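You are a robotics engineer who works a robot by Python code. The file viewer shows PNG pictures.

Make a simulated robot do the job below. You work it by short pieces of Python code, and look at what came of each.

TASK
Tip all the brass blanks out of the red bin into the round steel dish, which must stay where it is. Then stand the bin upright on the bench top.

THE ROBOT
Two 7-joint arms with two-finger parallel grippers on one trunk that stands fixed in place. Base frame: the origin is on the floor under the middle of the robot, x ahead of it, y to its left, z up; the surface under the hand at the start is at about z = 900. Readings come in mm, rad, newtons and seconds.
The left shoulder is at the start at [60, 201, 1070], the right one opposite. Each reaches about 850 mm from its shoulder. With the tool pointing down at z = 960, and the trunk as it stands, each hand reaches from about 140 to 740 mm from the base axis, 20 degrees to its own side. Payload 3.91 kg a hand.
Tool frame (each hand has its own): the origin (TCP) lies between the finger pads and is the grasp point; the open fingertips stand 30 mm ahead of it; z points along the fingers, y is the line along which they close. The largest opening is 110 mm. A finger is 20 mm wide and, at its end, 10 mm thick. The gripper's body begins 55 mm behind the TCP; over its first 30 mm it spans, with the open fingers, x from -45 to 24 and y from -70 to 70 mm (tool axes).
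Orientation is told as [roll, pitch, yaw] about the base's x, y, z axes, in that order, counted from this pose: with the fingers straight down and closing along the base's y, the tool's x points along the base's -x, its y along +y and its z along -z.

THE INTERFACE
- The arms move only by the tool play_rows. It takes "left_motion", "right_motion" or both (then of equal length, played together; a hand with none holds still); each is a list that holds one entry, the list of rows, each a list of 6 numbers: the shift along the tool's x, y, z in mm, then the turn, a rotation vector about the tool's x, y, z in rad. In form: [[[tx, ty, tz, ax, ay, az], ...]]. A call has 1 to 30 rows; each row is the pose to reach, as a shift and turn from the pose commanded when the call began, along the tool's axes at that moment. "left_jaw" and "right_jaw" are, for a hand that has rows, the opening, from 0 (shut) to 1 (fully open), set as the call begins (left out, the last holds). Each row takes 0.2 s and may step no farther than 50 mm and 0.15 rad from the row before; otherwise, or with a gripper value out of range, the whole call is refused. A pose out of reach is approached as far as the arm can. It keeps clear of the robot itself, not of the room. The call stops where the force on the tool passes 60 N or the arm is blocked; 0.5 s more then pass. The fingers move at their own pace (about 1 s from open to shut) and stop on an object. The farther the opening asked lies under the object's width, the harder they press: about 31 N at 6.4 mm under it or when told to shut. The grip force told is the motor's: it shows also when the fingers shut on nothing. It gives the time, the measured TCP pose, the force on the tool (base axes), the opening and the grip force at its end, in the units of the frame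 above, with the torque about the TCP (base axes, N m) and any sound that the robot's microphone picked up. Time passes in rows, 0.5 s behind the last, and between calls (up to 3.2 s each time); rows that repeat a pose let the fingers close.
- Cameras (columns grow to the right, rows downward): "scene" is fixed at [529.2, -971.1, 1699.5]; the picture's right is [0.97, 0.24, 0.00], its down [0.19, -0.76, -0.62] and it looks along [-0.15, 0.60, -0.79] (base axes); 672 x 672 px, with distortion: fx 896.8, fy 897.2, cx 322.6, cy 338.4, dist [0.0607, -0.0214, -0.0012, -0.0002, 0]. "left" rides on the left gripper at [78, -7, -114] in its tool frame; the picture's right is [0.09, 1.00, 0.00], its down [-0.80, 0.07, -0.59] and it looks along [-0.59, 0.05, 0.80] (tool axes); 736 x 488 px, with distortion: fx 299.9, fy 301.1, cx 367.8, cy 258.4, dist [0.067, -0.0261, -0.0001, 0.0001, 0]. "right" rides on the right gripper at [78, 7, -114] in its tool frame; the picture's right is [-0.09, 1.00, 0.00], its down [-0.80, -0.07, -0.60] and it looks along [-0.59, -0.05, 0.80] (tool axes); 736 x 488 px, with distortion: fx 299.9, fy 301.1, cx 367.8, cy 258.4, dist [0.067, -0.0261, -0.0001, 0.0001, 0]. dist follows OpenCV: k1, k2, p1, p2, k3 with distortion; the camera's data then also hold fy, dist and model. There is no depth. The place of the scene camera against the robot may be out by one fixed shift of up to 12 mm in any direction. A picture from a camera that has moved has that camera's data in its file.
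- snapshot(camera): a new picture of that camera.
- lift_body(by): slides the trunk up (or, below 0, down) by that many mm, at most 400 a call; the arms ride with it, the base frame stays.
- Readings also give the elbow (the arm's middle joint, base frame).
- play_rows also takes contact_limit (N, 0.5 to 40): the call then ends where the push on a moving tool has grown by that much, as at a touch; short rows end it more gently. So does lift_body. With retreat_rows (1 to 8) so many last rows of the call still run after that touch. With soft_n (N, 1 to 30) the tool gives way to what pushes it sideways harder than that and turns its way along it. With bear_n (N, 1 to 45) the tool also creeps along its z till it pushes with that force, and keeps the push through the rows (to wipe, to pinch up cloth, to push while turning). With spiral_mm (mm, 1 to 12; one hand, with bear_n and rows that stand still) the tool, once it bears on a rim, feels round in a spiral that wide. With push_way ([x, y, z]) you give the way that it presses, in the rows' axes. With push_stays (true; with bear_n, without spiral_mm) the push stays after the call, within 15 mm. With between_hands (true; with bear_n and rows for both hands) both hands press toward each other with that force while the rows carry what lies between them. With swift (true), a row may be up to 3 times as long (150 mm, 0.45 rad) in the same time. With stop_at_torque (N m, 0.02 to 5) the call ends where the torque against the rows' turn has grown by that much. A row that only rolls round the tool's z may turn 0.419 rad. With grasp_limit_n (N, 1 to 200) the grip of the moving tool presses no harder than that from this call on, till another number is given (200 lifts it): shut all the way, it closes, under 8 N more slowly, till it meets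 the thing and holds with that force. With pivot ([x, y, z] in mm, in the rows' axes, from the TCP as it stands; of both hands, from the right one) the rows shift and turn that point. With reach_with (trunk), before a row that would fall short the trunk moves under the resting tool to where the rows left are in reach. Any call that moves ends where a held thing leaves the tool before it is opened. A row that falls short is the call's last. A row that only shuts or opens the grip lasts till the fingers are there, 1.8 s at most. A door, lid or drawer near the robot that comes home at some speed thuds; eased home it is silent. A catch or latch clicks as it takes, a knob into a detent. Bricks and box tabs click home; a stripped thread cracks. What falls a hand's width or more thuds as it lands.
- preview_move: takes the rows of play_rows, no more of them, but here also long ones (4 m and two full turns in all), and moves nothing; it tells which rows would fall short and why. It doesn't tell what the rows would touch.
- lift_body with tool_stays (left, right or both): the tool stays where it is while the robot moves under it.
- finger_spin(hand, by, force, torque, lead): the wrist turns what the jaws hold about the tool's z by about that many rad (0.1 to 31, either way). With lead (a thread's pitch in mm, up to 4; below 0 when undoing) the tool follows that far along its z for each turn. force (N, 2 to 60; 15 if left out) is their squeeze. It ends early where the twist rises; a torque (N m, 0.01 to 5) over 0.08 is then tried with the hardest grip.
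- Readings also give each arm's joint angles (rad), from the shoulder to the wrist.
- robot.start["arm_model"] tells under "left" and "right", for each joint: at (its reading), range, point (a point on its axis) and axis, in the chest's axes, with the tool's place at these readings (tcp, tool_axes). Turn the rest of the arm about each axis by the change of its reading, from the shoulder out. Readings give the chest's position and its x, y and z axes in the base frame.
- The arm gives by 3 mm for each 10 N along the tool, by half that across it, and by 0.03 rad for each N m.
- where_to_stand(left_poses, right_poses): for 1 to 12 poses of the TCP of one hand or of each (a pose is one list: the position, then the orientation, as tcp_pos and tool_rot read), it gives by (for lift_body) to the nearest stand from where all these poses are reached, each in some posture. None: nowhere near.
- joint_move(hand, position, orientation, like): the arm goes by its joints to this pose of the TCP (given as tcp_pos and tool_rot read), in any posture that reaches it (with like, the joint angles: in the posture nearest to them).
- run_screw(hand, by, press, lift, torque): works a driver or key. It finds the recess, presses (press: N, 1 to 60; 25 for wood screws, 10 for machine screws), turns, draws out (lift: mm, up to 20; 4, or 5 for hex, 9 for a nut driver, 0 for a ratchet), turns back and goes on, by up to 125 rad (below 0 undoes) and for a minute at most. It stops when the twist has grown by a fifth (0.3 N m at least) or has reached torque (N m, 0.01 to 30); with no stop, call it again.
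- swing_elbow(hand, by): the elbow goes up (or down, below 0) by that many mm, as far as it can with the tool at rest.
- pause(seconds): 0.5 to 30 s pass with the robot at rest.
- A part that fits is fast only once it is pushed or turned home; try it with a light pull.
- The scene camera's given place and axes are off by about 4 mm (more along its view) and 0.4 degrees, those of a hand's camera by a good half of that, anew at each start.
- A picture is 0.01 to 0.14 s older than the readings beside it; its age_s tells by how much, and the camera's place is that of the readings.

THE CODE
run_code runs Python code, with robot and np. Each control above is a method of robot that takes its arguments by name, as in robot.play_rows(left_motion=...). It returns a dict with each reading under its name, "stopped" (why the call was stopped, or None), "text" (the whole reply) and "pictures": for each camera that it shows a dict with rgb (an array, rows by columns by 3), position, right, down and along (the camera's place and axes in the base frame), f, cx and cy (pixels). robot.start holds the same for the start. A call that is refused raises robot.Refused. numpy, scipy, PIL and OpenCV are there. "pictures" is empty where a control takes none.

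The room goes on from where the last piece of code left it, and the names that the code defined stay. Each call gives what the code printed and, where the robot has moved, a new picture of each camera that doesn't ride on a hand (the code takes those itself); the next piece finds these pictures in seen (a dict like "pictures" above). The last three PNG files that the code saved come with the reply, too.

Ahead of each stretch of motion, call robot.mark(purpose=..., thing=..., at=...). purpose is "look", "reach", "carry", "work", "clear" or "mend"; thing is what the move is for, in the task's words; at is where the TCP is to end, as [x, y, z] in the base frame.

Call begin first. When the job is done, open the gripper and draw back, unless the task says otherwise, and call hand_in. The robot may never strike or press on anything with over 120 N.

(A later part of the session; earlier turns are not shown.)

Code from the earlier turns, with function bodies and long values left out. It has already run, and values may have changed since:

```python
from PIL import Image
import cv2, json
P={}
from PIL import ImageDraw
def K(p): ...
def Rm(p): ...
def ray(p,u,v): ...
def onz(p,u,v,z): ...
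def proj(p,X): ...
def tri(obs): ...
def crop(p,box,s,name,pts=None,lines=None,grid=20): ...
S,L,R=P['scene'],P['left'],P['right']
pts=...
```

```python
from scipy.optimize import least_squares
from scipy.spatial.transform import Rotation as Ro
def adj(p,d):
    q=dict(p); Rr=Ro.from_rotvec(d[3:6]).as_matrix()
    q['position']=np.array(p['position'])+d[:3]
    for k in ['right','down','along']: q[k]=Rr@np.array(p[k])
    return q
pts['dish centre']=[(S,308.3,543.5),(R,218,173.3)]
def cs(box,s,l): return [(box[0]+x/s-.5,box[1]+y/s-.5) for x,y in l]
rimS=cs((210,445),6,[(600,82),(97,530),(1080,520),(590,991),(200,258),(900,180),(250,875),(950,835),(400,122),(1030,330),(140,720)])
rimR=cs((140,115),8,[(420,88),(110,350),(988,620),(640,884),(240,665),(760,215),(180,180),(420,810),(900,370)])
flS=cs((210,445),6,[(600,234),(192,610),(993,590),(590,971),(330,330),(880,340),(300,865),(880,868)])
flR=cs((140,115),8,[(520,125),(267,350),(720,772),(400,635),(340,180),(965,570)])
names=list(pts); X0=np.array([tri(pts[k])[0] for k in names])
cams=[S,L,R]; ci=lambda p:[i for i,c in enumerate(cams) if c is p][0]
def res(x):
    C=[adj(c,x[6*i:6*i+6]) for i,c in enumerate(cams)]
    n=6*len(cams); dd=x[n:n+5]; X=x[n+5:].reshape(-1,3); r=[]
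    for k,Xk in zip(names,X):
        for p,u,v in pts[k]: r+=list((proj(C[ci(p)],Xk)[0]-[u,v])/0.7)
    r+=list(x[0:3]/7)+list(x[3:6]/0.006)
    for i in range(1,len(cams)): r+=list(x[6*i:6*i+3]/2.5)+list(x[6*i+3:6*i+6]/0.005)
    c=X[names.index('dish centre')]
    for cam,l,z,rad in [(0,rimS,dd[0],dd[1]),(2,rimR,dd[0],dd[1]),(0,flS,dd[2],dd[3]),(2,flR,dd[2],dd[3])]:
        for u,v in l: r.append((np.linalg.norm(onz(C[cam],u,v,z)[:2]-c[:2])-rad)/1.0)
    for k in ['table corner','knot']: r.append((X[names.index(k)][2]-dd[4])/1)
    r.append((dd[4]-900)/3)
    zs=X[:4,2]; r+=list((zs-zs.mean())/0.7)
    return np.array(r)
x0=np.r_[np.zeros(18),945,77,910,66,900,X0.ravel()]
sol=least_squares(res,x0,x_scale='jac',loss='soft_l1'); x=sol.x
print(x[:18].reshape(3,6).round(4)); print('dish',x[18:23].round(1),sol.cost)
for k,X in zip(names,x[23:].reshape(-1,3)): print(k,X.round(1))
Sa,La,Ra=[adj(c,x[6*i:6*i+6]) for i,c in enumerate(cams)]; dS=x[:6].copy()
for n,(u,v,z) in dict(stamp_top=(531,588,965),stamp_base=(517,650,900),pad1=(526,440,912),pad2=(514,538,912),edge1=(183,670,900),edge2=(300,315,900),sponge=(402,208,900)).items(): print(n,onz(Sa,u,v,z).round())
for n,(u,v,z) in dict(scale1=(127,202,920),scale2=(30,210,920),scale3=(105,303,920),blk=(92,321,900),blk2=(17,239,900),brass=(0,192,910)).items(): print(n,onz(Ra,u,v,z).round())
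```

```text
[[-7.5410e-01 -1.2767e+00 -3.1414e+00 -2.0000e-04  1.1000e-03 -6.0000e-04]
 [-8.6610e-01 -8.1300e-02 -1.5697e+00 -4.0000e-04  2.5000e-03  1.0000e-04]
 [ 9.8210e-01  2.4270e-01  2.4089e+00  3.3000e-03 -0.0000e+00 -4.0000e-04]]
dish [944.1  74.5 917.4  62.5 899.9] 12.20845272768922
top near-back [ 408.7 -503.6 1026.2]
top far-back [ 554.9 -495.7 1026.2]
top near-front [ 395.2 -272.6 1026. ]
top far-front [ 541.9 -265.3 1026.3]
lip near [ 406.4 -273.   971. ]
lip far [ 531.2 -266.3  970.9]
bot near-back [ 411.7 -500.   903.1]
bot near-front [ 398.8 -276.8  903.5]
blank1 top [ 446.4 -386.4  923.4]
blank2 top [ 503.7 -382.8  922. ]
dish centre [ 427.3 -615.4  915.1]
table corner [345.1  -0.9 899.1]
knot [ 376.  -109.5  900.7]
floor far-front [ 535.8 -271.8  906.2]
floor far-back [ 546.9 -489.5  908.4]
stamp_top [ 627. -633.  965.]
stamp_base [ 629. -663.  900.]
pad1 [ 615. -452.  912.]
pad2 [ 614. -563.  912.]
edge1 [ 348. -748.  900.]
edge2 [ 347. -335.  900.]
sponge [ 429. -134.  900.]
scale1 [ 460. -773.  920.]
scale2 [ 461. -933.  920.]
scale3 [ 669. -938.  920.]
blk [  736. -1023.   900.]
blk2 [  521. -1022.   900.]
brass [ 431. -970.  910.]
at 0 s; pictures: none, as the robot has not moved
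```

```python
AM=robot.start['arm_model']['right']
q0=np.array(AM['at']); rng=np.array(AM['range']); PT=np.array(AM['point']); AX=np.array(AM['axis']); AX/=np.linalg.norm(AX,axis=1)[:,None]
R0=np.diag([-1.,1,-1])
chest=np.array(robot.start['chest position'])
def T_(R,p): T=np.eye(4);T[:3,:3]=R;T[:3,3]=p;return T
def rv(a,t): return Ro.from_rotvec(np.array(a,float)/np.linalg.norm(a)*t).as_matrix()
def fk(q,dz=0):
    T=T_(np.eye(3),chest+[0,0,dz]); ps=[];as_=[]
    for i in range(7):
        ps.append(T[:3,:3]@PT[i]+T[:3,3]); as_.append(T[:3,:3]@AX[i])
        Rr=cv2.Rodrigues(AX[i]*(q[i]-q0[i]))[0]; T=T@T_(Rr,PT[i]-Rr@PT[i])
    T=T@T_(np.array(AM['tool_axes']).T,AM['tcp'])
    return T,np.array(ps),np.array(as_)
def ik(Tg,q,dz=0,it=12,k0=0.03):
    q=q.copy(); mid=rng.mean(1); half=(rng[:,1]-rng[:,0])/2
    for j in range(it):
        T,ps,as_=fk(q,dz)
        e=np.r_[(Tg[:3,3]-T[:3,3])/300,cv2.Rodrigues(Tg[:3,:3]@T[:3,:3].T)[0].ravel()]
        J=np.vstack([np.cross(as_,T[:3,3]-ps).T/300,as_.T])
        Ji=J.T@np.linalg.inv(J@J.T+1e-4*np.eye(6))
        g=-((q-mid)/half)**5*(k0 if j<it-3 else 0)
        q=np.clip(q+Ji@e+(np.eye(7)-Ji@J)@g,rng[:,0]+.03,rng[:,1]-.03)
    return q,np.linalg.norm(e)
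def pose(r,h='right'): return T_(Ro.from_euler('xyz',r[h+'_tool_rot']).as_matrix()@R0,r[h+'_tcp_pos'])
def interp(A,B,s):
    w=Ro.from_matrix(B[:3,:3]@A[:3,:3].T).as_rotvec()
    return T_(Ro.from_rotvec(w*s).as_matrix()@A[:3,:3],A[:3,3]*(1-s)+B[:3,3]*s)
D=np.radians
byaw=D(3.15); B0=T_(rv([0,0,1],byaw),[475.2,-384.3,900]); BW,BL,BH=74,116,126
dish=np.array([427.3,-615.4])
def grasp(side,alpha,vg=0,depth=35):
    return T_(rv([1,0,0],D(alpha))@rv([0,0,1],side*np.pi/2)@R0,[BW-2,vg,BH-depth])
Cn=np.array([-BW,BL,BH])
def binpose(theta,rho,hdeg,tip):
    d=np.array([-np.cos(D(rho)),np.sin(D(rho)),0]); ax=np.cross([0,0,1],d)
    Rb=rv([0,0,1],D(hdeg-(180-rho)))@rv(ax,D(theta))
    return T_(Rb,np.array(tip)-Rb@Cn)
Ts=pose(robot.start)
for side in (1,-1):
  for alpha in (0,20):
    for hd in (150,130,110,90):
        rho=30;G=grasp(side,alpha); q=q0.copy()
        for s in np.linspace(0,1,12): q,e=ik(interp(Ts,B0@G,s),q)
        qg=q.copy(); tip0=(B0@np.r_[Cn,1])[:3]; h0=180-rho+3; mx=0;em=0;out=[]
        for th in range(0,141,5):
            s=min(th/90,1); tip=tip0*(1-s)+np.r_[dish,930]*s+[0,0,60*np.sin(np.pi*s)]
            qn,e=ik(binpose(th,rho,h0+(hd-h0)*s,tip)@G,q); mx=max(mx,abs(qn-q).max()); q=qn; em=max(em,e)
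            if th in(90,120,140): out.append((th,q.round(2),fk(q)[1][3].round(),fk(q)[1][5].round(),round(e,3)))
        print(side,alpha,hd,'grasp',qg.round(2),'maxstep',round(mx,2))
        for o in out: print('    ',*o)
```

```text
1 0 150 grasp [ 0.34  0.66  0.16  1.21 -0.46  1.24 -1.7 ] maxstep 0.27
     90 [ 1.6   0.43  0.79  1.77 -0.65 -0.68 -2.12] [  54. -438. 1311.] [ 266. -554. 1114.] 0.0
     120 [ 1.63  0.59  0.62  1.98 -0.82 -1.55 -2.22] [  48. -474. 1269.] [ 206. -519. 1005.] 0.0
     140 [ 1.66  0.88  0.61  1.92 -1.1  -1.95 -2.39] [  36. -518. 1185.] [ 197. -514.  918.] 0.0
1 0 130 grasp [ 0.34  0.66  0.16  1.21 -0.46  1.24 -1.7 ] maxstep 0.75
     90 [ 1.18  0.33  0.41  1.89 -2.83  0.89  0.67] [ 101. -405. 1337.] [ 296. -497. 1111.] 0.327
     120 [ 0.09  0.86 -1.1   2.11 -2.82  1.78  1.55] [ 315. -297. 1270.] [ 252. -450. 1005.] 0.0
     140 [ 0.09  1.39 -1.21  2.04 -2.09  1.96  1.99] [ 390. -249. 1117.] [ 245. -441.  918.] 0.0
1 0 110 grasp [ 0.34  0.66  0.16  1.21 -0.46  1.24 -1.7 ] maxstep 0.34
     90 [ 0.43  0.37 -0.32  1.85 -2.57  1.03  0.55] [ 169. -356. 1350.] [ 343. -465. 1115.] 0.0
     120 [ 0.26  0.65 -0.51  2.06 -2.62  1.85  0.91] [ 257. -343. 1305.] [ 320. -400. 1005.] 0.0
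     140 [-0.03  1.23 -0.99  2.   -2.    1.96  1.45] [ 378. -230. 1179.] [ 316. -389.  918.] 0.0
1 0 90 grasp [ 0.34  0.66  0.16  1.21 -0.46  1.24 -1.7 ] maxstep 0.22
     90 [ 0.27  0.48 -0.39  1.73 -2.1   1.23  0.34] [ 209. -342. 1339.] [ 400. -445. 1115.] 0.0
     120 [ 0.03  0.81 -0.63  1.86 -2.11  1.78  0.72] [ 303. -288. 1288.] [ 400. -376. 1005.] 0.0
     140 [-0.1   1.22 -0.9   1.79 -1.81  1.93  0.96] [ 375. -212. 1189.] [ 400. -365.  918.] 0.0
1 20 150 grasp [ 0.47  0.73  0.17  1.05 -0.12  1.39 -1.94] maxstep 0.33
     90 [ 1.96  0.96  1.65  1.57 -0.47  0.17 -2.9 ] [ -46. -507. 1166.] [ 247. -613. 1149.] 0.0
     120 [ 1.96  1.87  2.22  1.88 -1.25  0.34 -2.97] [ -63. -447.  873.] [ 170. -569. 1041.] 0.002
     140 [ 1.74  2.03  2.54  1.97 -1.17  0.71 -2.97] [   9. -430.  828.] [ 171. -542. 1070.] 0.551
1 20 130 grasp [ 0.47  0.73  0.17  1.05 -0.12  1.39 -1.94] maxstep 0.39
     90 [ 1.95  0.57  1.34  1.78 -0.19 -0.34 -2.73] [  -9. -457. 1280.] [ 258. -551. 1149.] 0.0
     120 [ 1.92  0.59  1.03  2.12 -0.73 -1.24 -2.54] [  -6. -463. 1274.] [ 201. -483. 1041.] 0.0
     140 [ 1.76  0.81  0.74  2.12 -1.07 -1.73 -2.76] [  13. -507. 1206.] [ 187. -466.  950.] 0.0
1 20 110 grasp [ 0.47  0.73  0.17  1.05 -0.12  1.39 -1.94] maxstep 0.75
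     90 [-0.14  0.46 -1.24  1.88 -0.15 -0.63 -1.71] [ 208. -284. 1362.] [ 290. -497. 1149.] 0.0
     120 [-0.14  0.81 -1.23  2.2   0.28 -1.52 -1.78] [ 301. -248. 1302.] [ 260. -414. 1041.] 0.0
     140 [-0.03  1.2  -1.11  2.19  0.76 -1.96 -1.62] [ 373. -234. 1190.] [ 252. -392.  950.] 0.0
1 20 90 grasp [ 0.47  0.73  0.17  1.05 -0.12  1.39 -1.94] maxstep 0.49
     90 [ 0.43  0.27 -0.26  1.86 -2.34  0.88  0.37] [ 141. -348. 1364.] [ 339. -458. 1150.] 0.0
     120 [ 0.24  0.53 -0.36  2.09 -2.53  1.67  0.59] [ 225. -339. 1330.] [ 339. -369. 1041.] 0.0
     140 [-0.    0.97 -0.7   2.05 -2.28  1.98  0.88] [ 337. -265. 1252.] [ 339. -346.  950.] 0.004
-1 0 150 grasp [ 0.17  0.66 -0.14  1.21 -0.27  1.2   1.33] maxstep 0.52
     90 [ 1.91  0.77  1.4   1.77 -0.4  -0.47  0.36] [ -19. -492. 1223.] [ 266. -554. 1114.] 0.0
     120 [ 2.07  1.2   1.45  1.98 -1.12 -0.92  0.48] [ -93. -502. 1092.] [ 206. -520. 1005.] 0.0
     140 [ 2.05  1.39  1.29  1.92 -1.54 -1.3   0.59] [ -95. -499. 1028.] [ 197. -514.  918.] 0.0
-1 0 130 grasp [ 0.17  0.66 -0.14  1.21 -0.27  1.2   1.33] maxstep 0.58
     90 [-0.13  0.87 -1.51  1.87 -0.12 -0.93  1.85] [ 315. -244. 1287.] [ 297. -503. 1114.] 0.0
     120 [-0.01  1.06 -1.29  2.11  0.47 -1.7   1.76] [ 354. -256. 1227.] [ 252. -450. 1005.] 0.0
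     140 [ 0.09  1.39 -1.21  2.04  1.05 -1.96  1.99] [ 390. -250. 1118.] [ 245. -441.  918.] 0.0
-1 0 110 grasp [ 0.17  0.66 -0.14  1.21 -0.27  1.2   1.33] maxstep 0.68
     90 [ 1.6   0.76  1.33  1.86 -2.82  1.37  2.97] [  52. -504. 1220.] [ 343. -465. 1114.] 0.0
     120 [ 1.33  0.71  0.8   2.16 -2.83  1.98  2.97] [ 111. -490. 1238.] [ 300. -385. 1012.] 0.704
     140 [ 1.06  0.88  0.12  2.41 -2.83  1.98  2.97] [ 186. -488. 1196.] [ 186. -333.  926.] 1.598
-1 0 90 grasp [ 0.17  0.66 -0.14  1.21 -0.27  1.2   1.33] maxstep 0.56
     90 [ 1.12  0.56  0.77  1.73 -2.42  1.59  2.97] [ 137. -452. 1283.] [ 400. -446. 1115.] 0.233
     120 [ 1.01  0.83  0.67  1.9  -2.83  1.98  2.97] [ 192. -478. 1212.] [ 391. -369.  997.] 0.479
     140 [ 0.75  1.04  0.18  1.94 -2.83  1.98  2.97] [ 273. -446. 1163.] [ 343. -334.  880.] 1.098
-1 20 150 grasp [ 0.31  0.73 -0.13  1.05  0.08  1.39  1.09] maxstep 0.28
     90 [ 1.33  0.35  0.32  1.57  1.69  0.75 -1.24] [  86. -416. 1330.] [ 247. -613. 1149.] 0.0
     120 [ 1.52  0.45  0.31  1.88  2.03  1.46 -1.89] [  67. -442. 1307.] [ 170. -569. 1041.] 0.0
     140 [ 1.62  0.7   0.38  1.87  1.89  1.86 -2.2 ] [  48. -494. 1238.] [ 150. -557.  950.] 0.0
-1 20 130 grasp [ 0.31  0.73 -0.13  1.05  0.08  1.39  1.09] maxstep 0.66
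     90 [ 1.27  0.25  0.34  1.78  2.42  0.55 -1.8 ] [  84. -389. 1350.] [ 258. -551. 1150.] 0.0
     120 [ 1.28  0.37  0.22  2.12  2.53  1.48 -2.23] [  93. -419. 1327.] [ 201. -483. 1041.] 0.0
     140 [ 1.4   0.67  0.29  2.12  2.26  1.98 -2.58] [  95. -486. 1248.] [ 186. -466.  950.] 0.008
-1 20 110 grasp [ 0.31  0.73 -0.13  1.05  0.08  1.39  1.09] maxstep 0.3
     90 [ 0.17  0.28 -0.78  1.88  0.03 -0.62  1.03] [ 151. -327. 1370.] [ 290. -497. 1149.] 0.0
     120 [ 0.17  0.51 -0.76  2.2   0.13 -1.6   0.99] [ 222. -328. 1338.] [ 260. -414. 1041.] 0.0
     140 [ 0.05  1.07 -0.99  2.2   0.64 -1.98  1.39] [ 356. -270. 1217.] [ 252. -392.  950.] 0.11
-1 20 90 grasp [ 0.31  0.73 -0.13  1.05  0.08  1.39  1.09] maxstep 0.63
     90 [ 1.35  0.36  0.85  1.86 -2.4   1.1   2.97] [  86. -419. 1328.] [ 339. -458. 1150.] 0.286
     120 [ 1.26  0.71  0.92  2.1  -2.83  1.91  2.97] [ 125. -485. 1240.] [ 336. -367. 1043.] 0.284
     140 [ 0.83  0.83  0.27  2.15 -2.83  1.98  2.97] [ 227. -453. 1221.] [ 309. -336.  943.] 0.755
at 0 s; pictures: none, as the robot has not moved
```

```python
def rows_of(T0,Tl):
    out=[]
    for T in Tl:
        M=np.linalg.inv(T0)@T; out.append([float(v) for v in np.r_[M[:3,3],Ro.from_matrix(M[:3,:3]).as_rotvec()]])
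    return out
for side,alpha,hd in [(1,20,80),(1,20,65),(1,15,80),(1,0,90),(-1,20,155)]:
    rho=30;G=grasp(side,alpha,-3,32); q=q0.copy()
    for s in np.linspace(0,1,12): q,e=ik(interp(Ts,B0@G,s),q)
    Tl=[B0@G@T_(np.eye(3),[0,0,-90]),B0@G]
    tip0=(B0@np.r_[Cn,1])[:3]+[0,0,60]; h0=180-rho+3; print(side,alpha,hd)
    for th in range(0,141,10):
        s=min(th/90,1); s2=min(th/60,1); tip=tip0*(1-s)+np.r_[dish,930]*s+[0,0,50*np.sin(np.pi*s)]
        T=binpose(th,rho,h0+(hd-h0)*s2,tip)@G; Tl.append(T)
        q,e=ik(T,q)
        if th%20==0: print('   ',th,q.round(2),fk(q)[1][5].round(),round(e,3))
    print(robot.preview_move(right_motion=[rows_of(Ts,Tl)])['text'])
```

```text
1 20 80
    0 [ 0.43  0.68  0.18  0.94 -0.12  1.55 -1.91] [ 551. -454. 1247.] 0.0
    20 [ 0.62  0.36  0.11  1.15 -0.11  1.2  -1.82] [ 427. -525. 1310.] 0.0
    40 [ 0.6   0.1  -0.03  1.43 -0.39  0.83 -1.45] [ 338. -511. 1331.] 0.0
    60 [ 0.48  0.03 -0.06  1.67 -1.24  0.86 -0.5 ] [ 332. -457. 1297.] 0.0
    80 [ 0.47  0.17 -0.09  1.79 -1.87  0.94  0.01] [ 355. -444. 1210.] 0.0
    100 [ 0.39  0.36 -0.14  1.9  -2.24  1.31  0.32] [ 372. -406. 1120.] 0.0
    120 [ 0.25  0.59 -0.24  1.98 -2.33  1.76  0.45] [ 381. -354. 1041.] 0.0
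    140 [ 0.    0.97 -0.59  1.93 -2.15  1.98  0.66] [ 385. -331.  949.] 0.018
every row is in reach
1 20 65
    0 [ 0.43  0.68  0.18  0.94 -0.12  1.55 -1.91] [ 551. -454. 1247.] 0.0
    20 [ 0.63  0.32  0.09  1.2  -0.11  1.17 -1.75] [ 411. -526. 1310.] 0.0
    40 [ 0.57  0.04 -0.06  1.5  -0.53  0.85 -1.2 ] [ 324. -498. 1331.] 0.0
    60 [ 0.47  0.04  0.    1.68 -1.29  1.13 -0.28] [ 346. -437. 1297.] 0.0
    80 [ 0.44  0.25 -0.03  1.71 -1.71  1.24  0.01] [ 392. -430. 1210.] 0.0
    100 [ 0.34  0.48 -0.12  1.73 -1.98  1.52  0.21] [ 428. -399. 1120.] 0.0
    120 [ 0.17  0.71 -0.27  1.74 -2.06  1.82  0.29] [ 451. -351. 1041.] 0.0
    140 [-0.    1.04 -0.55  1.66 -1.97  1.97  0.37] [ 460. -330.  949.] 0.0
every row is in reach
1 15 80
    0 [ 0.4   0.66  0.18  0.98 -0.2   1.51 -1.87] [ 550. -437. 1252.] 0.0
    20 [ 0.57  0.35  0.09  1.18 -0.21  1.17 -1.74] [ 432. -508. 1312.] 0.0
    40 [ 0.53  0.11 -0.06  1.44 -0.55  0.85 -1.3 ] [ 349. -498. 1330.] 0.0
    60 [ 0.4   0.06 -0.11  1.65 -1.31  0.96 -0.44] [ 348. -451. 1292.] 0.0
    80 [ 0.38  0.22 -0.16  1.76 -1.86  1.04  0.03] [ 371. -439. 1203.] 0.0
    100 [ 0.31  0.42 -0.23  1.86 -2.18  1.38  0.34] [ 387. -405. 1111.] 0.0
    120 [ 0.17  0.65 -0.34  1.92 -2.24  1.79  0.49] [ 396. -356. 1031.] 0.0
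    140 [-0.04  1.04 -0.67  1.86 -2.04  1.98  0.7 ] [ 399. -337.  939.] 0.004
every row is in reach
1 0 90
    0 [ 0.31  0.6   0.17  1.1  -0.45  1.4  -1.73] [ 547. -384. 1259.] 0.0
    20 [ 0.41  0.35  0.06  1.24 -0.53  1.13 -1.54] [ 457. -455. 1310.] 0.0
    40 [ 0.37  0.18 -0.11  1.43 -0.89  0.93 -1.08] [ 392. -465. 1318.] 0.0
    60 [ 0.26  0.18 -0.22  1.59 -1.44  1.06 -0.4 ] [ 386. -444. 1273.] 0.0
    80 [ 0.25  0.33 -0.32  1.72 -1.92  1.13  0.1 ] [ 394. -439. 1178.] 0.0
    100 [ 0.2   0.53 -0.42  1.82 -2.18  1.46  0.47] [ 397. -413. 1083.] 0.0
    120 [ 0.09  0.77 -0.54  1.88 -2.16  1.84  0.7 ] [ 397. -373. 1005.] 0.0
    140 [-0.08  1.2  -0.86  1.8  -1.83  1.97  0.96] [ 397. -362.  917.] 0.0
every row is in reach
-1 20 155
    0 [ 0.28  0.68 -0.13  0.94  0.07  1.55  1.13] [ 550. -454. 1247.] 0.0
    20 [ 0.36  0.54 -0.13  0.92  0.06  1.37  0.95] [ 499. -498. 1310.] 0.0
    40 [ 0.49  0.38 -0.09  1.05  0.15  1.08  0.69] [ 429. -535. 1331.] 0.0
    60 [0.77 0.26 0.03 1.27 0.51 0.76 0.19] [ 352. -571. 1297.] 0.0
    80 [ 1.19  0.29  0.25  1.47  1.27  0.7  -0.74] [ 277. -609. 1210.] 0.0
    100 [ 1.45  0.37  0.35  1.64  1.77  1.02 -1.42] [ 211. -615. 1120.] 0.0
    120 [ 1.58  0.48  0.36  1.8   1.9   1.47 -1.8 ] [ 163. -592. 1041.] 0.0
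    140 [ 1.67  0.73  0.41  1.78  1.8   1.85 -2.1 ] [ 142. -582.  949.] 0.0
every row is in reach
at 0 s; pictures: scene
```

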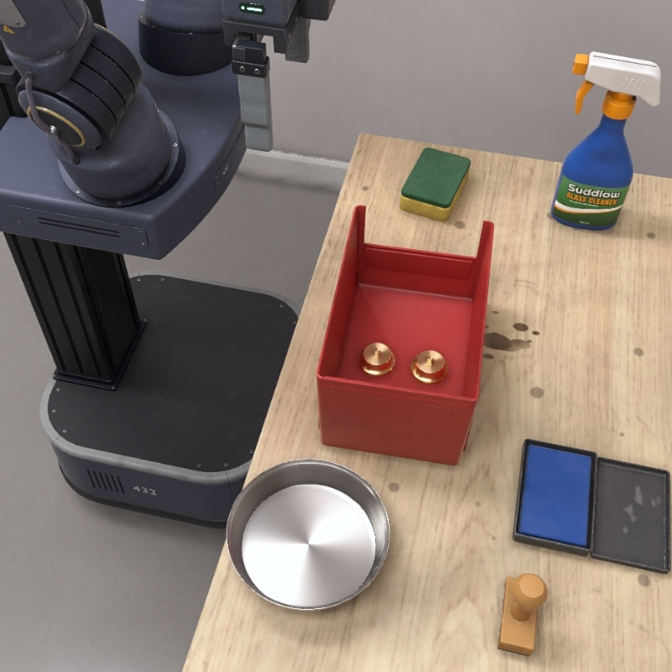

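```python
def ease(n,a=0.25):
    t=np.linspace(0,1,n+1)[1:]; v=1/(1-a)
    return np.where(t<a,v*t*t/(2*a),np.where(t>1-a,1-v*(1-t)**2/(2*a),v*(t-a/2)))
def steps(T0,Tl):
    A=[T0]+list(Tl)
    return (max(np.linalg.norm(b[:3,3]-a[:3,3]) for a,b in zip(A,A[1:])),max(Ro.from_matrix(b[:3,:3]@a[:3,:3].T).magnitude() for a,b in zip(A,A[1:])))
Tcmd=Ts.copy()
def play(Tl,**kw):
    global Tcmd,last
    print('rows',len(Tl),'max step',np.round(steps(Tcmd,Tl),3))
    r=robot.play_rows(right_motion=[rows_of(Tcmd,Tl)],**kw); last=r
    Tcmd=Tl[-1].copy() if not r['stopped'] else pose(r)
    print('\n'.join(l for l in r['text'].splitlines() if not l.startswith('left_')))
    M=pose(r); print('err',(M[:3,3]-Tl[-1][:3,3]).round(1),Ro.from_matrix(M[:3,:3]@Tl[-1][:3,:3].T).as_rotvec().round(3))
    return r
G=grasp(1,20,-3,32); Tg=B0@G; Tpre=Tg@T_(np.eye(3),[0,0,-88])
p0=Ts[:3,3]; p2=Tpre[:3,3]; p1=p2-Tg[:3,2]*90
Tl=[]
for s in ease(17):
    T=interp(Ts,Tpre,s); T[:3,3]=(1-s)**2*p0+2*s*(1-s)*p1+s*s*p2; Tl.append(T)
robot.mark(purpose='reach',thing='red bin',at=[float(v) for v in Tg[:3,3].round()])
r=play(Tl,right_jaw=0.36)
def snap(c): return robot.snapshot(camera=c)['pictures'][c]
def binlines(B):
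    w,l,h=BW-.5,BL-.5,BH; f=lambda a:(B[:3,:3]@np.array(a,float).T).T+B[:3,3]
    segs=[[(-w+11,l,71),(-w+11,l,h),(-w,l,h),(-w,-l,h),(w,-l,h),(w,l,h),(w-11,l,h),(w-11,l,71),(-w+11,l,71)],[(-w,l,0),(-w,-l,0),(w,-l,0),(w,l,0),(-w,l,0)]]+[[(a*w,b*l,0),(a*w,b*l,h)] for a in(-1,1) for b in(-1,1)]
    return [f(np.linspace(s[i],s[i+1],10)) for s in segs for i in range(len(s)-1)]
R1=snap('right'); r1=r
crop(R1,(0,0,736,488),2,'a.png',lines=binlines(B0),grid=0)
crop(R1,(320,90,620,320),5,'b.png')
```

```text
rows 17 max step [30.35  0.13]
t: 4.5
right_tcp_pos: [549.2, -411.5, 1076.9]
right_tool_rot: [0.0, -0.347, 1.625]
right_wrist_force: [-0.3, -0.1, 0.3]
right_wrist_torque: [-0.03, -0.03, 0.02]
right_gripper_width: 40.0
right_grasp_force: 0.1
right_joint angles: [0.476, 0.7, 0.244, 0.798, -0.166, 1.672, -1.925]
right_elbow: [253.2, -380.4, 1281.9]
right joints allow a turn about the tool's z of: [5.236, -1.222]
trunk travel left (down, up): [-514.0, 76.0]
chest position: [3.2, -0.8, 1069.9]
chest axes: [[1.0, 0.0, -0.0019], [0.0, 1.0, 0.001], [0.0019, -0.001, 1.0]]
err [0.3 1.9 0.2] [-0.002 -0.    -0.001]
at 4 s; pictures: scene, a.png, b.png
```

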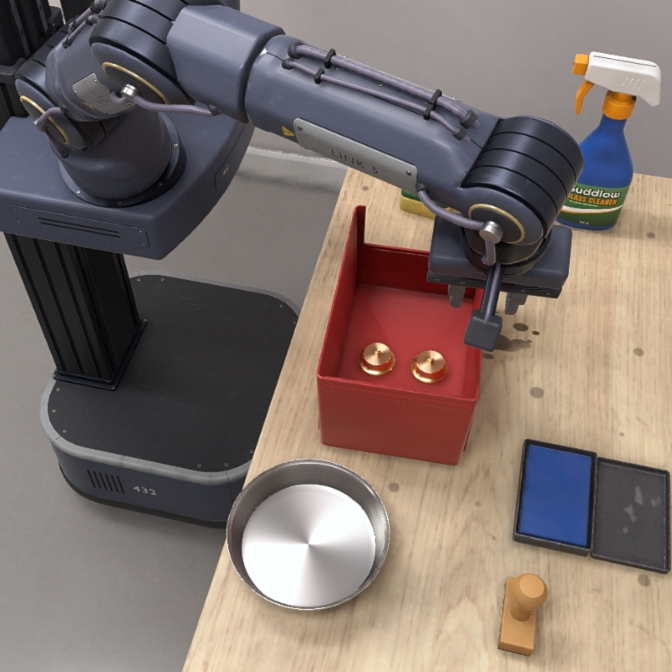

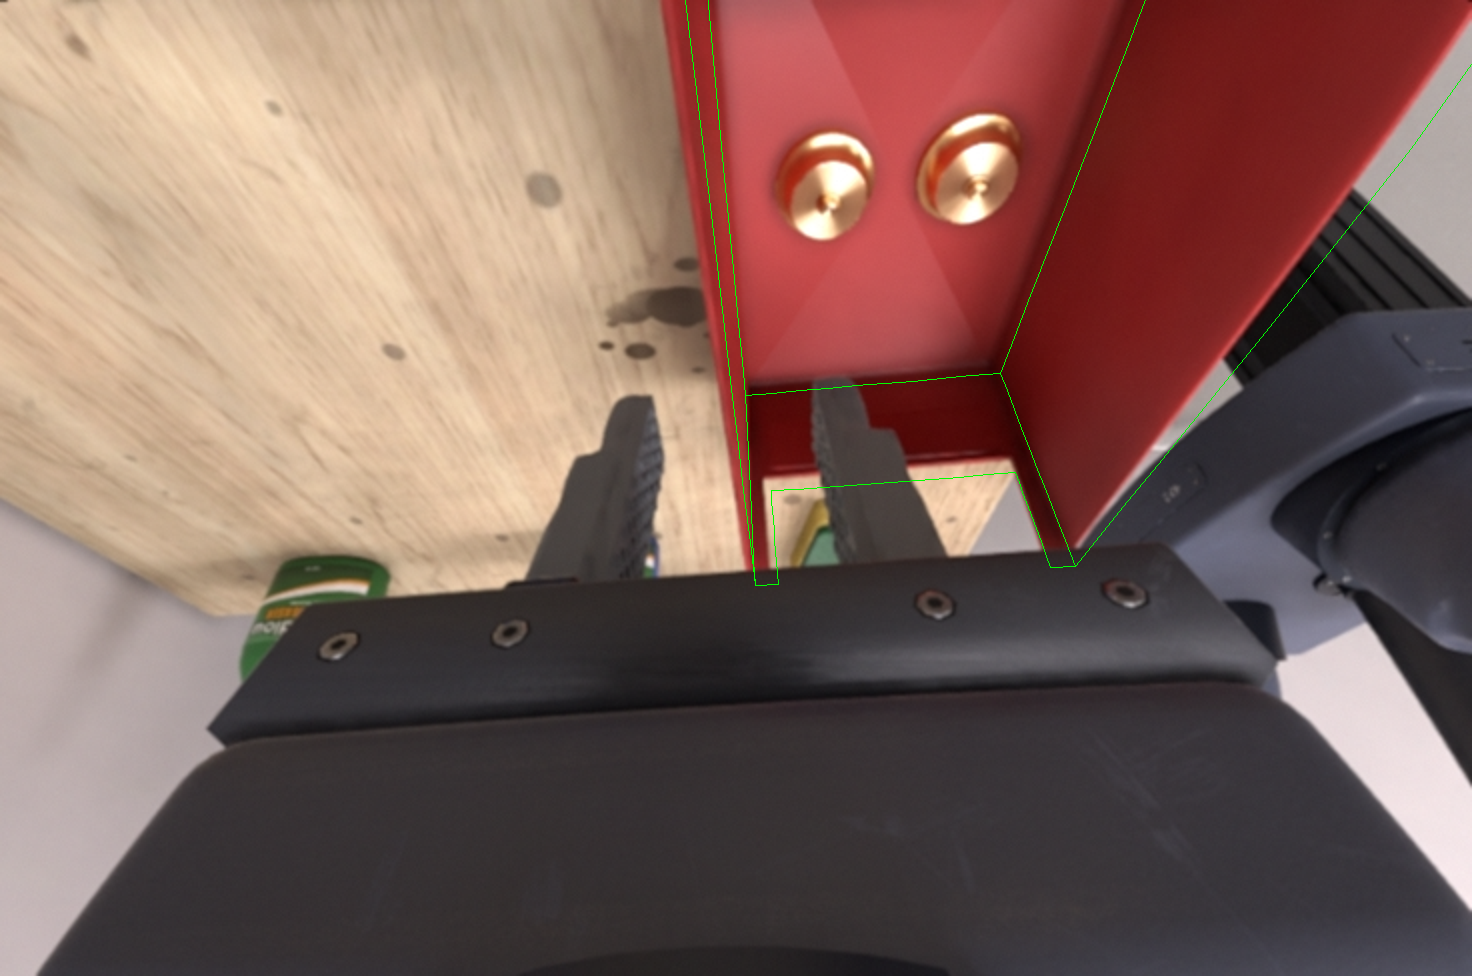

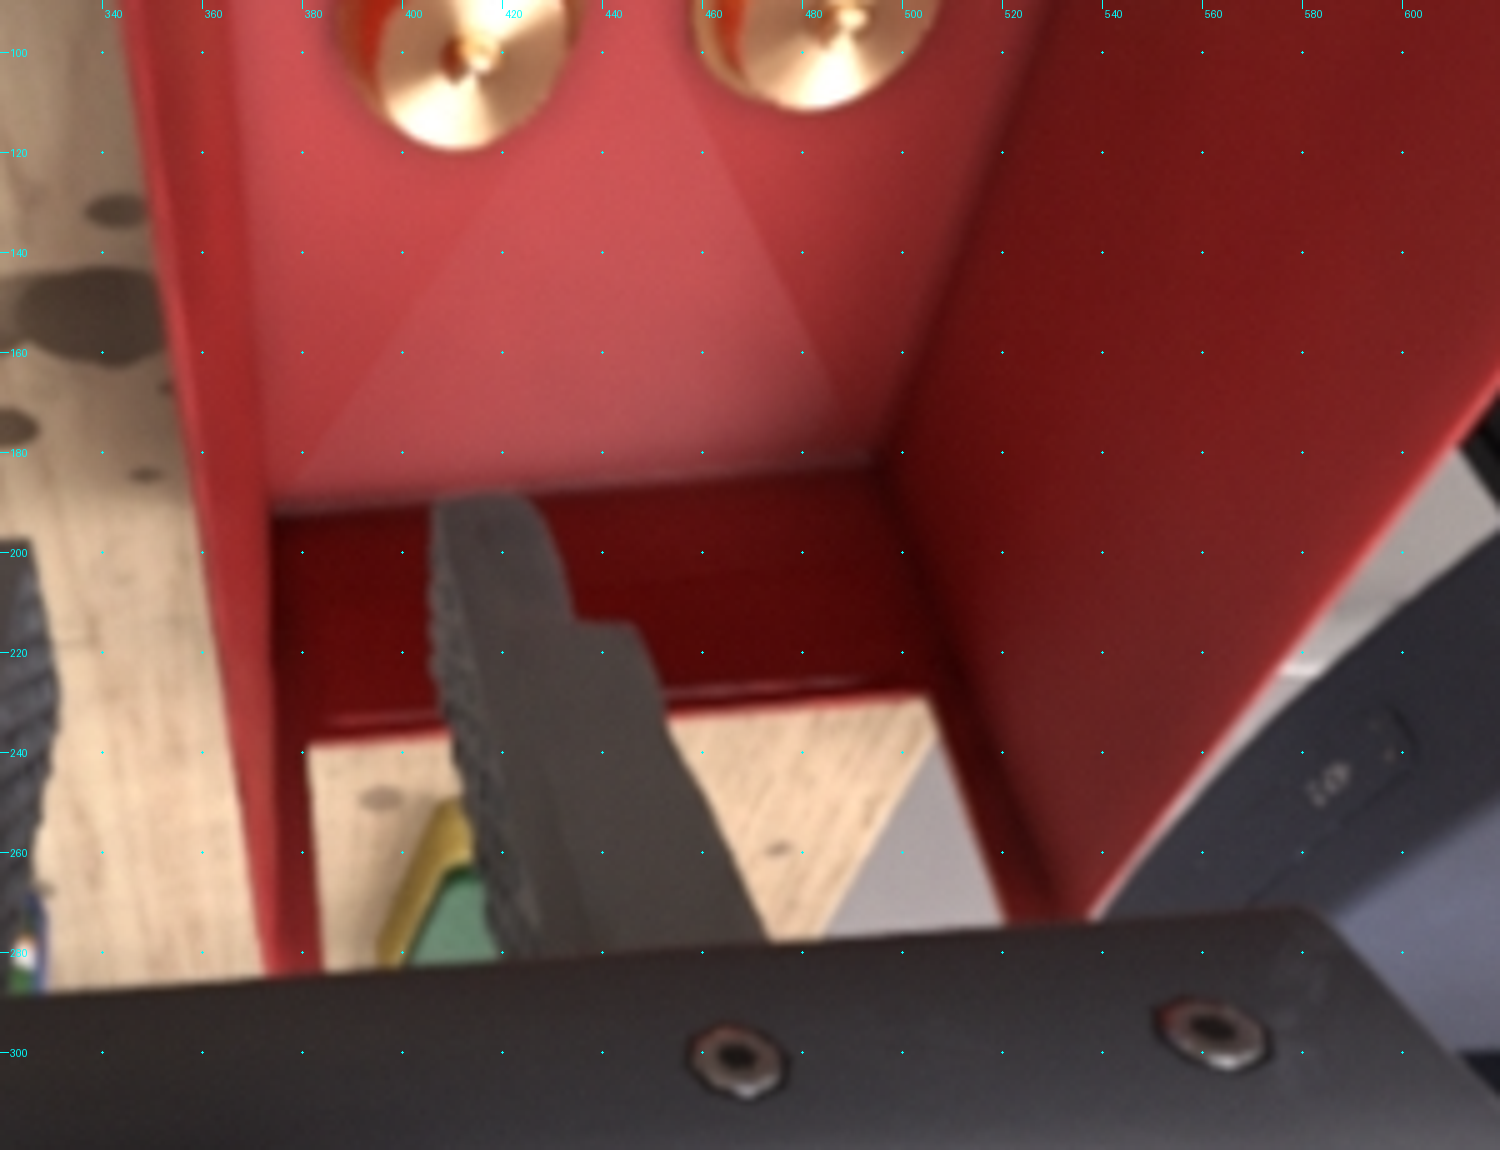

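```python
Tt1=pose(r1); Tt0=pose(robot.start)
for p,T in ((R,Tt0),(R1,Tt1)):
    print('cam in tool',(T[:3,:3].T@(p['position']-T[:3,3])).round(1),(Rm(p)@T[:3,:3]).round(3))
for p,T,w in ((R,Tt0,55),(R1,Tt1,20)):
    print(proj(p,[(T@[10,s*w,30,1])[:3] for s in(-1,1)]))
pts['blank1 top']=[(S,377,351),(R,367,176.5),(L,69,135.5),(R1,489.8,93.3)]
pts['blank2 top']=[(S,430.3,359),(R,372,208.5),(L,92.5,178.5),(R1,415.5,101)]
pts['lip near']=[(S,363.5,242.5),(L,127.5,121),(R1,505,229.3)]
pts['lip far']=[(S,476,257),(L,168.5,218.5),(R,448,232),(R1,381,239)]
pts['knot'].append((R1,475,259.5))
pts['knot2']=[(S,459.4,224.5),(R,513.7,191),(R1,395.7,249.3)]
pts['spot']=[(S,494.6,311.8),(L,187.4,215.3),(R1,348.8,184.5)]
pts['spot2']=[(S,520.3,326.7),(L,182.6,230.3),(R1,319.7,175.3)]
pts['spot3']=[(S,535.5,332.5),(L,182.5,238.8),(R1,303,172.5)]
pts['knot3']=[(S,536.5,392),(R1,271.5,94.5)]
names=list(pts); X0=np.array([tri(pts[k])[0] for k in names]); cams=[S,L,R,R1]
nearrim=[(537.5,273),(575,222.5),(619.5,165),(735,13)]; farrim=[(372.8,283),(359,190),(344,91),(330,1)]
def linedist(p,u,v,A,B):
    n=np.cross(A-p['position'],B-p['position']); n/=np.linalg.norm(n); return ray(p,u,v)@n*p['f']
def res2(x):
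    r=list(res(x)); X=x[29:].reshape(-1,3); C=adj(R1,x[18:24])
    r+=[linedist(C,u,v,X[0],X[2])/.7 for u,v in nearrim]+[linedist(C,u,v,X[1],X[3])/.7 for u,v in farrim]
    r+=[(X[names.index(k)][2]-x[28])/.5 for k in('knot2','knot3','spot','spot2','spot3')]
    r+=list((Tt0[:3,:3].T@x[12:15]-Tt1[:3,:3].T@x[18:21])/2)+list((Tt0[:3,:3].T@x[15:18]-Tt1[:3,:3].T@x[21:24])/.003)
    return np.array(r)
sol=least_squares(res2,np.r_[np.zeros(24),945,77,910,66,900,X0.ravel()],x_scale='jac',loss='soft_l1'); x=sol.x
np.set_printoptions(suppress=True)
print(x[:24].reshape(4,6).round(4)); print('dish',x[24:29].round(1),sol.cost)
for k,X in zip(names,x[29:].reshape(-1,3)): print(k,X.round(1))
```

```text
cam in tool [  76.5    6.8 -114.2] [[-0.087  0.996 -0.001]
 [-0.8   -0.07  -0.596]
 [-0.593 -0.051  0.803]]
cam in tool [  76.3    6.7 -113.8] [[-0.085  0.996 -0.001]
 [-0.801 -0.069 -0.595]
 [-0.593 -0.05   0.804]]
[[260.96029672 204.08375065]
 [474.23565826 186.56066091]]
[[327.15848723 199.18833044]
 [404.40935003 192.95683762]]
[[ 2.6335 -8.2584 -1.4128  0.0009  0.0012 -0.0005]
 [ 0.4259 -0.3317 -2.9282 -0.0005  0.0021  0.0026]
 [ 1.6369 -0.5026  1.7095  0.0019 -0.0023 -0.0019]
 [-0.3606  1.829   0.7985  0.0032  0.0029 -0.0018]]
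dish [940.7  75.1 914.   63.  899.4] 22.813100823589743
top near-back [ 410.8 -506.2 1023.6]
top far-back [ 559.  -498.4 1023.6]
top near-front [ 397.6 -273.6 1023.4]
top far-front [ 545.2 -266.1 1023.6]
lip near [ 408.7 -274.2  968. ]
lip far [ 534.6 -267.3  967.8]
bot near-back [ 414.2 -502.6  899.5]
bot near-front [ 401.4 -277.9  900.5]
blank1 top [ 448.7 -388.1  922.7]
blank2 top [ 506.3 -384.7  921.3]
dish centre [ 429.8 -618.9  911.6]
table corner [347.4  -1.7 897.7]
knot [ 378.4 -110.3  899.1]
floor far-front [ 539.1 -273.1  903.3]
floor far-back [ 551.2 -492.4  904.1]
knot2 [ 507.3 -148.6  899.3]
spot [ 567.6 -281.8  899.5]
spot2 [ 598.3 -297.1  899.5]
spot3 [ 615.7 -301.6  899.6]
knot3 [ 624.5 -383.3  899.4]
at 4 s; pictures: none, as the robot has not moved
```

```python
dS=x[:6].copy(); dish=np.array([429.8,-618.9])
byaw=D(3.3); B0=T_(rv([0,0,1],byaw),[478.2,-386.1,899.5]); BW,BL,BH=74,116.5,124; Cn=np.array([-BW,BL,BH])
G=grasp(1,20,-4,32); Tg=B0@G
A=Tcmd.copy()
r=play([interp(A,Tg,s) for s in ease(7)])
R2=snap('right'); crop(R2,(0,0,736,488),2,'a.png',lines=binlines(B0),grid=0)
if not r['stopped'] and np.linalg.norm(r['right_wrist_force'])<2:
    r=play([Tcmd.copy()],right_jaw=0.0); rg=r
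    R3=snap('right'); crop(R3,(0,0,736,488),2,'b.png',lines=binlines(B0),grid=0)
```

```text
rows 7 max step [17.05  0.  ]
t: 6.4
right_tcp_pos: [549.6, -383.4, 991.5]
right_tool_rot: [0.0, -0.347, 1.625]
right_wrist_force: [-0.2, -0.1, 1.3]
right_wrist_torque: [0.02, -0.02, 0.01]
right_gripper_width: 40.0
right_grasp_force: 0.0
right_joint angles: [0.501, 0.728, 0.239, 1.044, -0.169, 1.403, -1.911]
right_elbow: [256.5, -389.5, 1268.8]
right joints allow a turn about the tool's z of: [5.411, -1.222]
trunk travel left (down, up): [-514.0, 76.0]
chest position: [3.3, -0.8, 1069.9]
chest axes: [[1.0, 0.0, -0.002], [0.0, 1.0, 0.0011], [0.002, -0.0011, 1.0]]
err [-0.7  2.5  0. ] [-0.002 -0.    -0.003]
rows 1 max step [0. 0.]
t: 7.5
right_tcp_pos: [549.2, -383.6, 991.7]
right_tool_rot: [0.021, -0.348, 1.618]
right_wrist_force: [0.5, -0.7, 1.8]
right_mean force: [0.24, -0.41, 0.79]
right_wrist_torque: [-0.01, 0.59, -0.02]
right_gripper_width: 3.0
right_grasp_force: 31.1
right_joint angles: [0.494, 0.737, 0.234, 1.026, -0.173, 1.428, -1.904]
right_elbow: [260.0, -388.2, 1268.1]
right joints allow a turn about the tool's z of: [5.411, -1.222]
trunk travel left (down, up): [-514.0, 76.0]
chest position: [3.4, -0.8, 1069.9]
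chest axes: [[1.0, 0.0, -0.0021], [0.0, 1.0, 0.0011], [0.0021, -0.0011, 1.0]]
err [-1.1  2.3  0.2] [-0.002  0.02  -0.003]
at 7 s; pictures: scene, a.png, b.png
```

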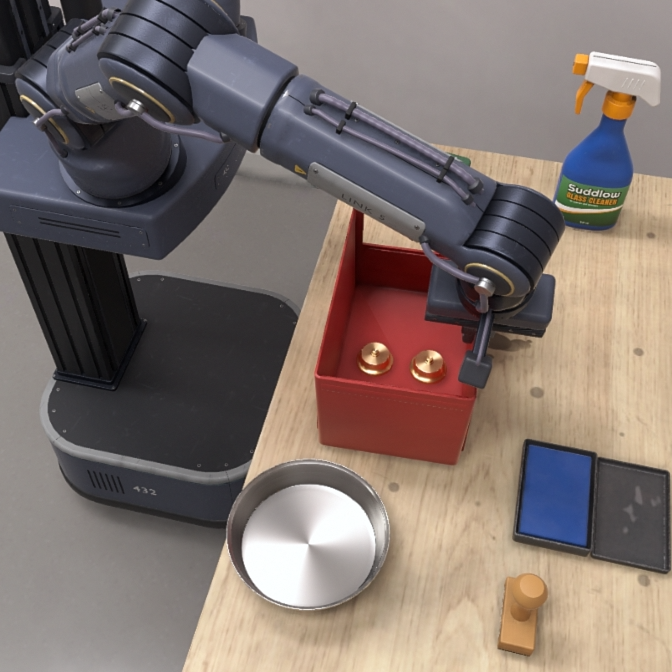

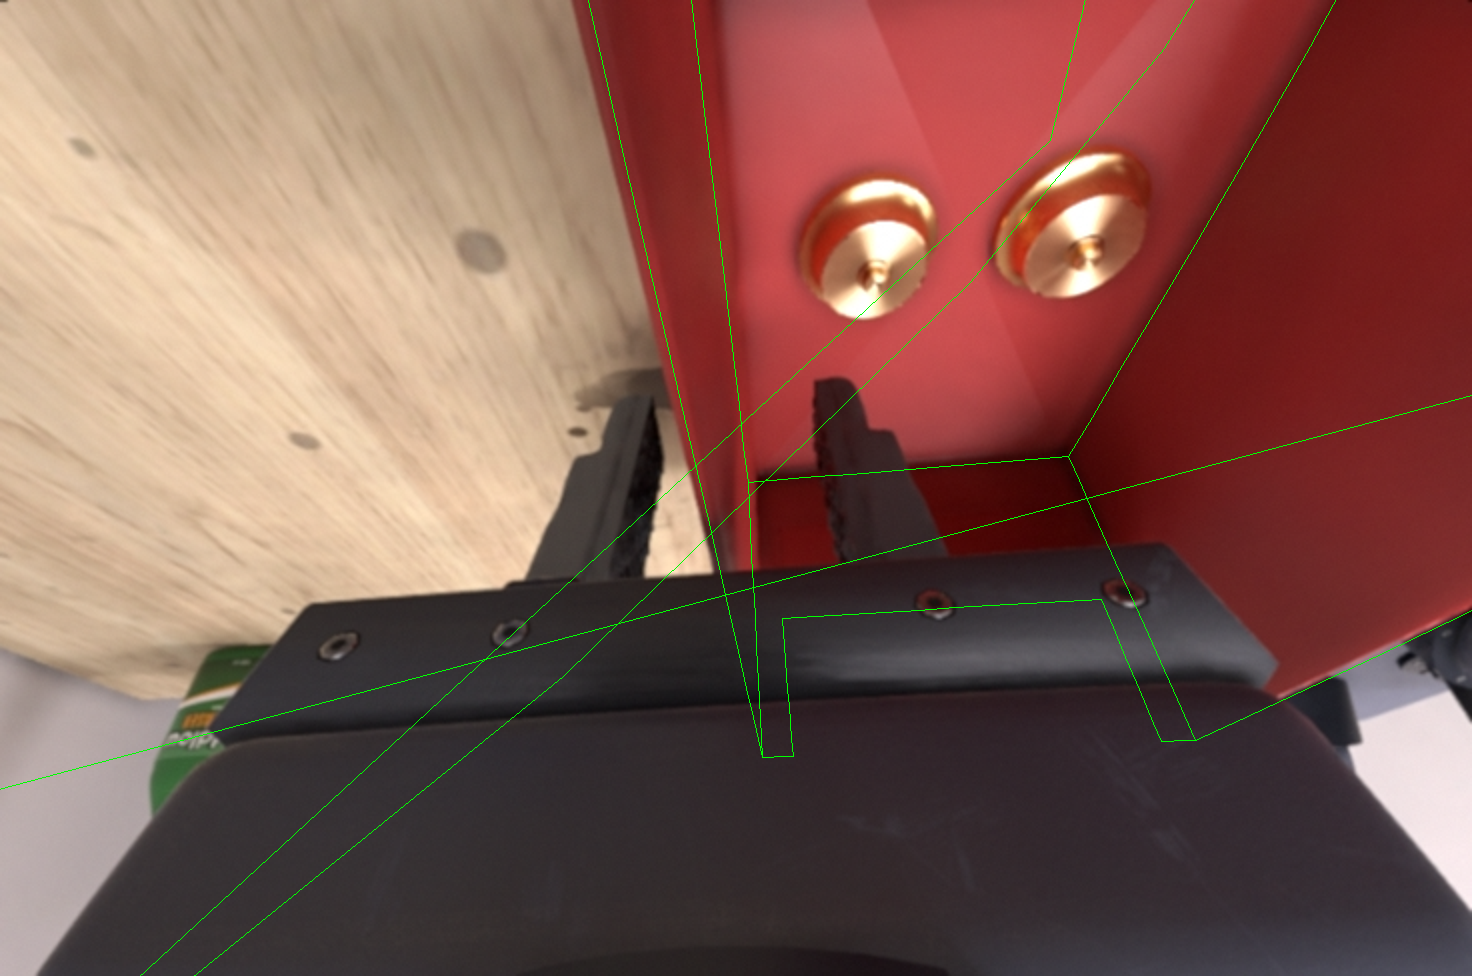

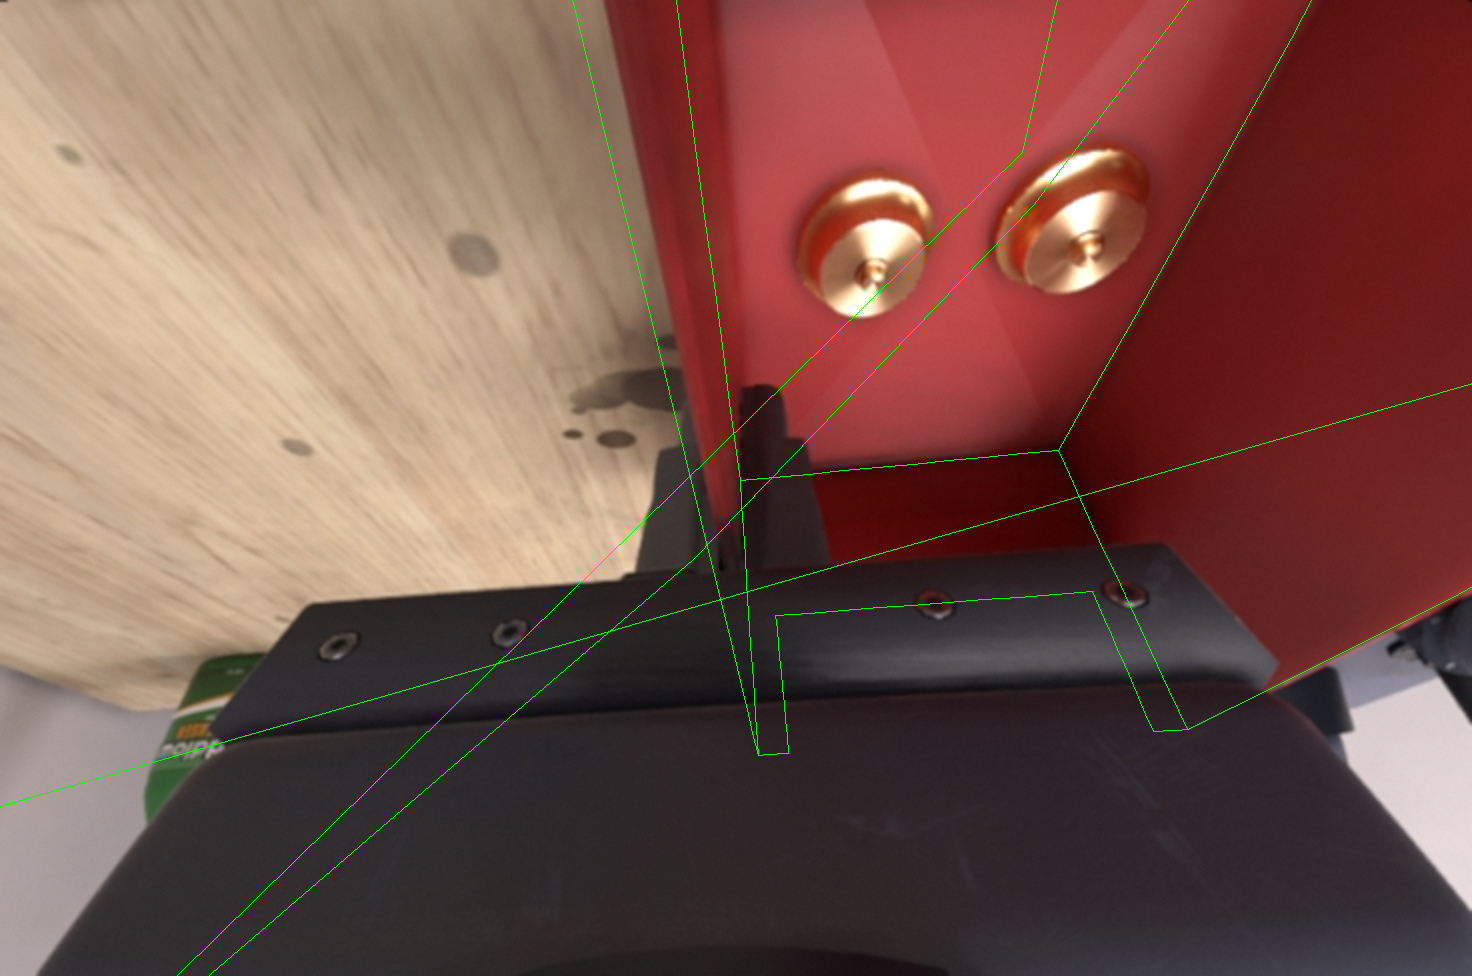

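```python
B1=B0.copy(); B1[:3,3]+=[-2.4,-0.1,0]
Gm=np.linalg.inv(B1)@pose(rg); Tg_meas=pose(rg)
HD=78; hv=np.array([np.cos(D(HD)),np.sin(D(HD))])
Tp=binpose(85,30,HD,np.r_[dish-8*hv,970])@Gm
robot.mark(purpose='carry',thing='red bin',at=[float(v) for v in Tp[:3,3].round()])
A=Tcmd.copy(); Bq=A.copy(); Bq[:3,3]+=[0,0,62]; Bq[:3,:3]=rv([0,1,0],0.02)@Bq[:3,:3]
r=play([interp(A,Bq,s) for s in ease(5)])
R4=snap('right'); crop(R4,(0,0,736,488),2,'a.png',grid=0)
S4=adj(snap('scene'),dS); crop(S4,(200,100,560,640),2,'b.png',lines=binlines(pose(r)@np.linalg.inv(Gm)),grid=0)
```

```text
rows 5 max step [16.533  0.005]
t: 8.9
right_tcp_pos: [550.5, -384.1, 1054.9]
right_tool_rot: [0.014, -0.348, 1.626]
right_wrist_force: [0.3, -0.1, -5.7]
right_wrist_torque: [0.03, -0.41, 0.0]
right_gripper_width: 3.0
right_grasp_force: 31.1
right_joint angles: [0.454, 0.688, 0.246, 0.92, -0.168, 1.58, -1.881]
right_elbow: [251.6, -378.0, 1283.0]
right joints allow a turn about the tool's z of: [5.236, -1.222]
trunk travel left (down, up): [-514.0, 76.0]
chest position: [3.5, -1.0, 1069.9]
chest axes: [[1.0, 0.0, -0.0021], [0.0, 1.0, 0.0013], [0.0021, -0.0013, 1.0]]
err [0.2 1.8 1.4] [-0.002 -0.007  0.002]
at 9 s; pictures: scene, a.png, b.png
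```

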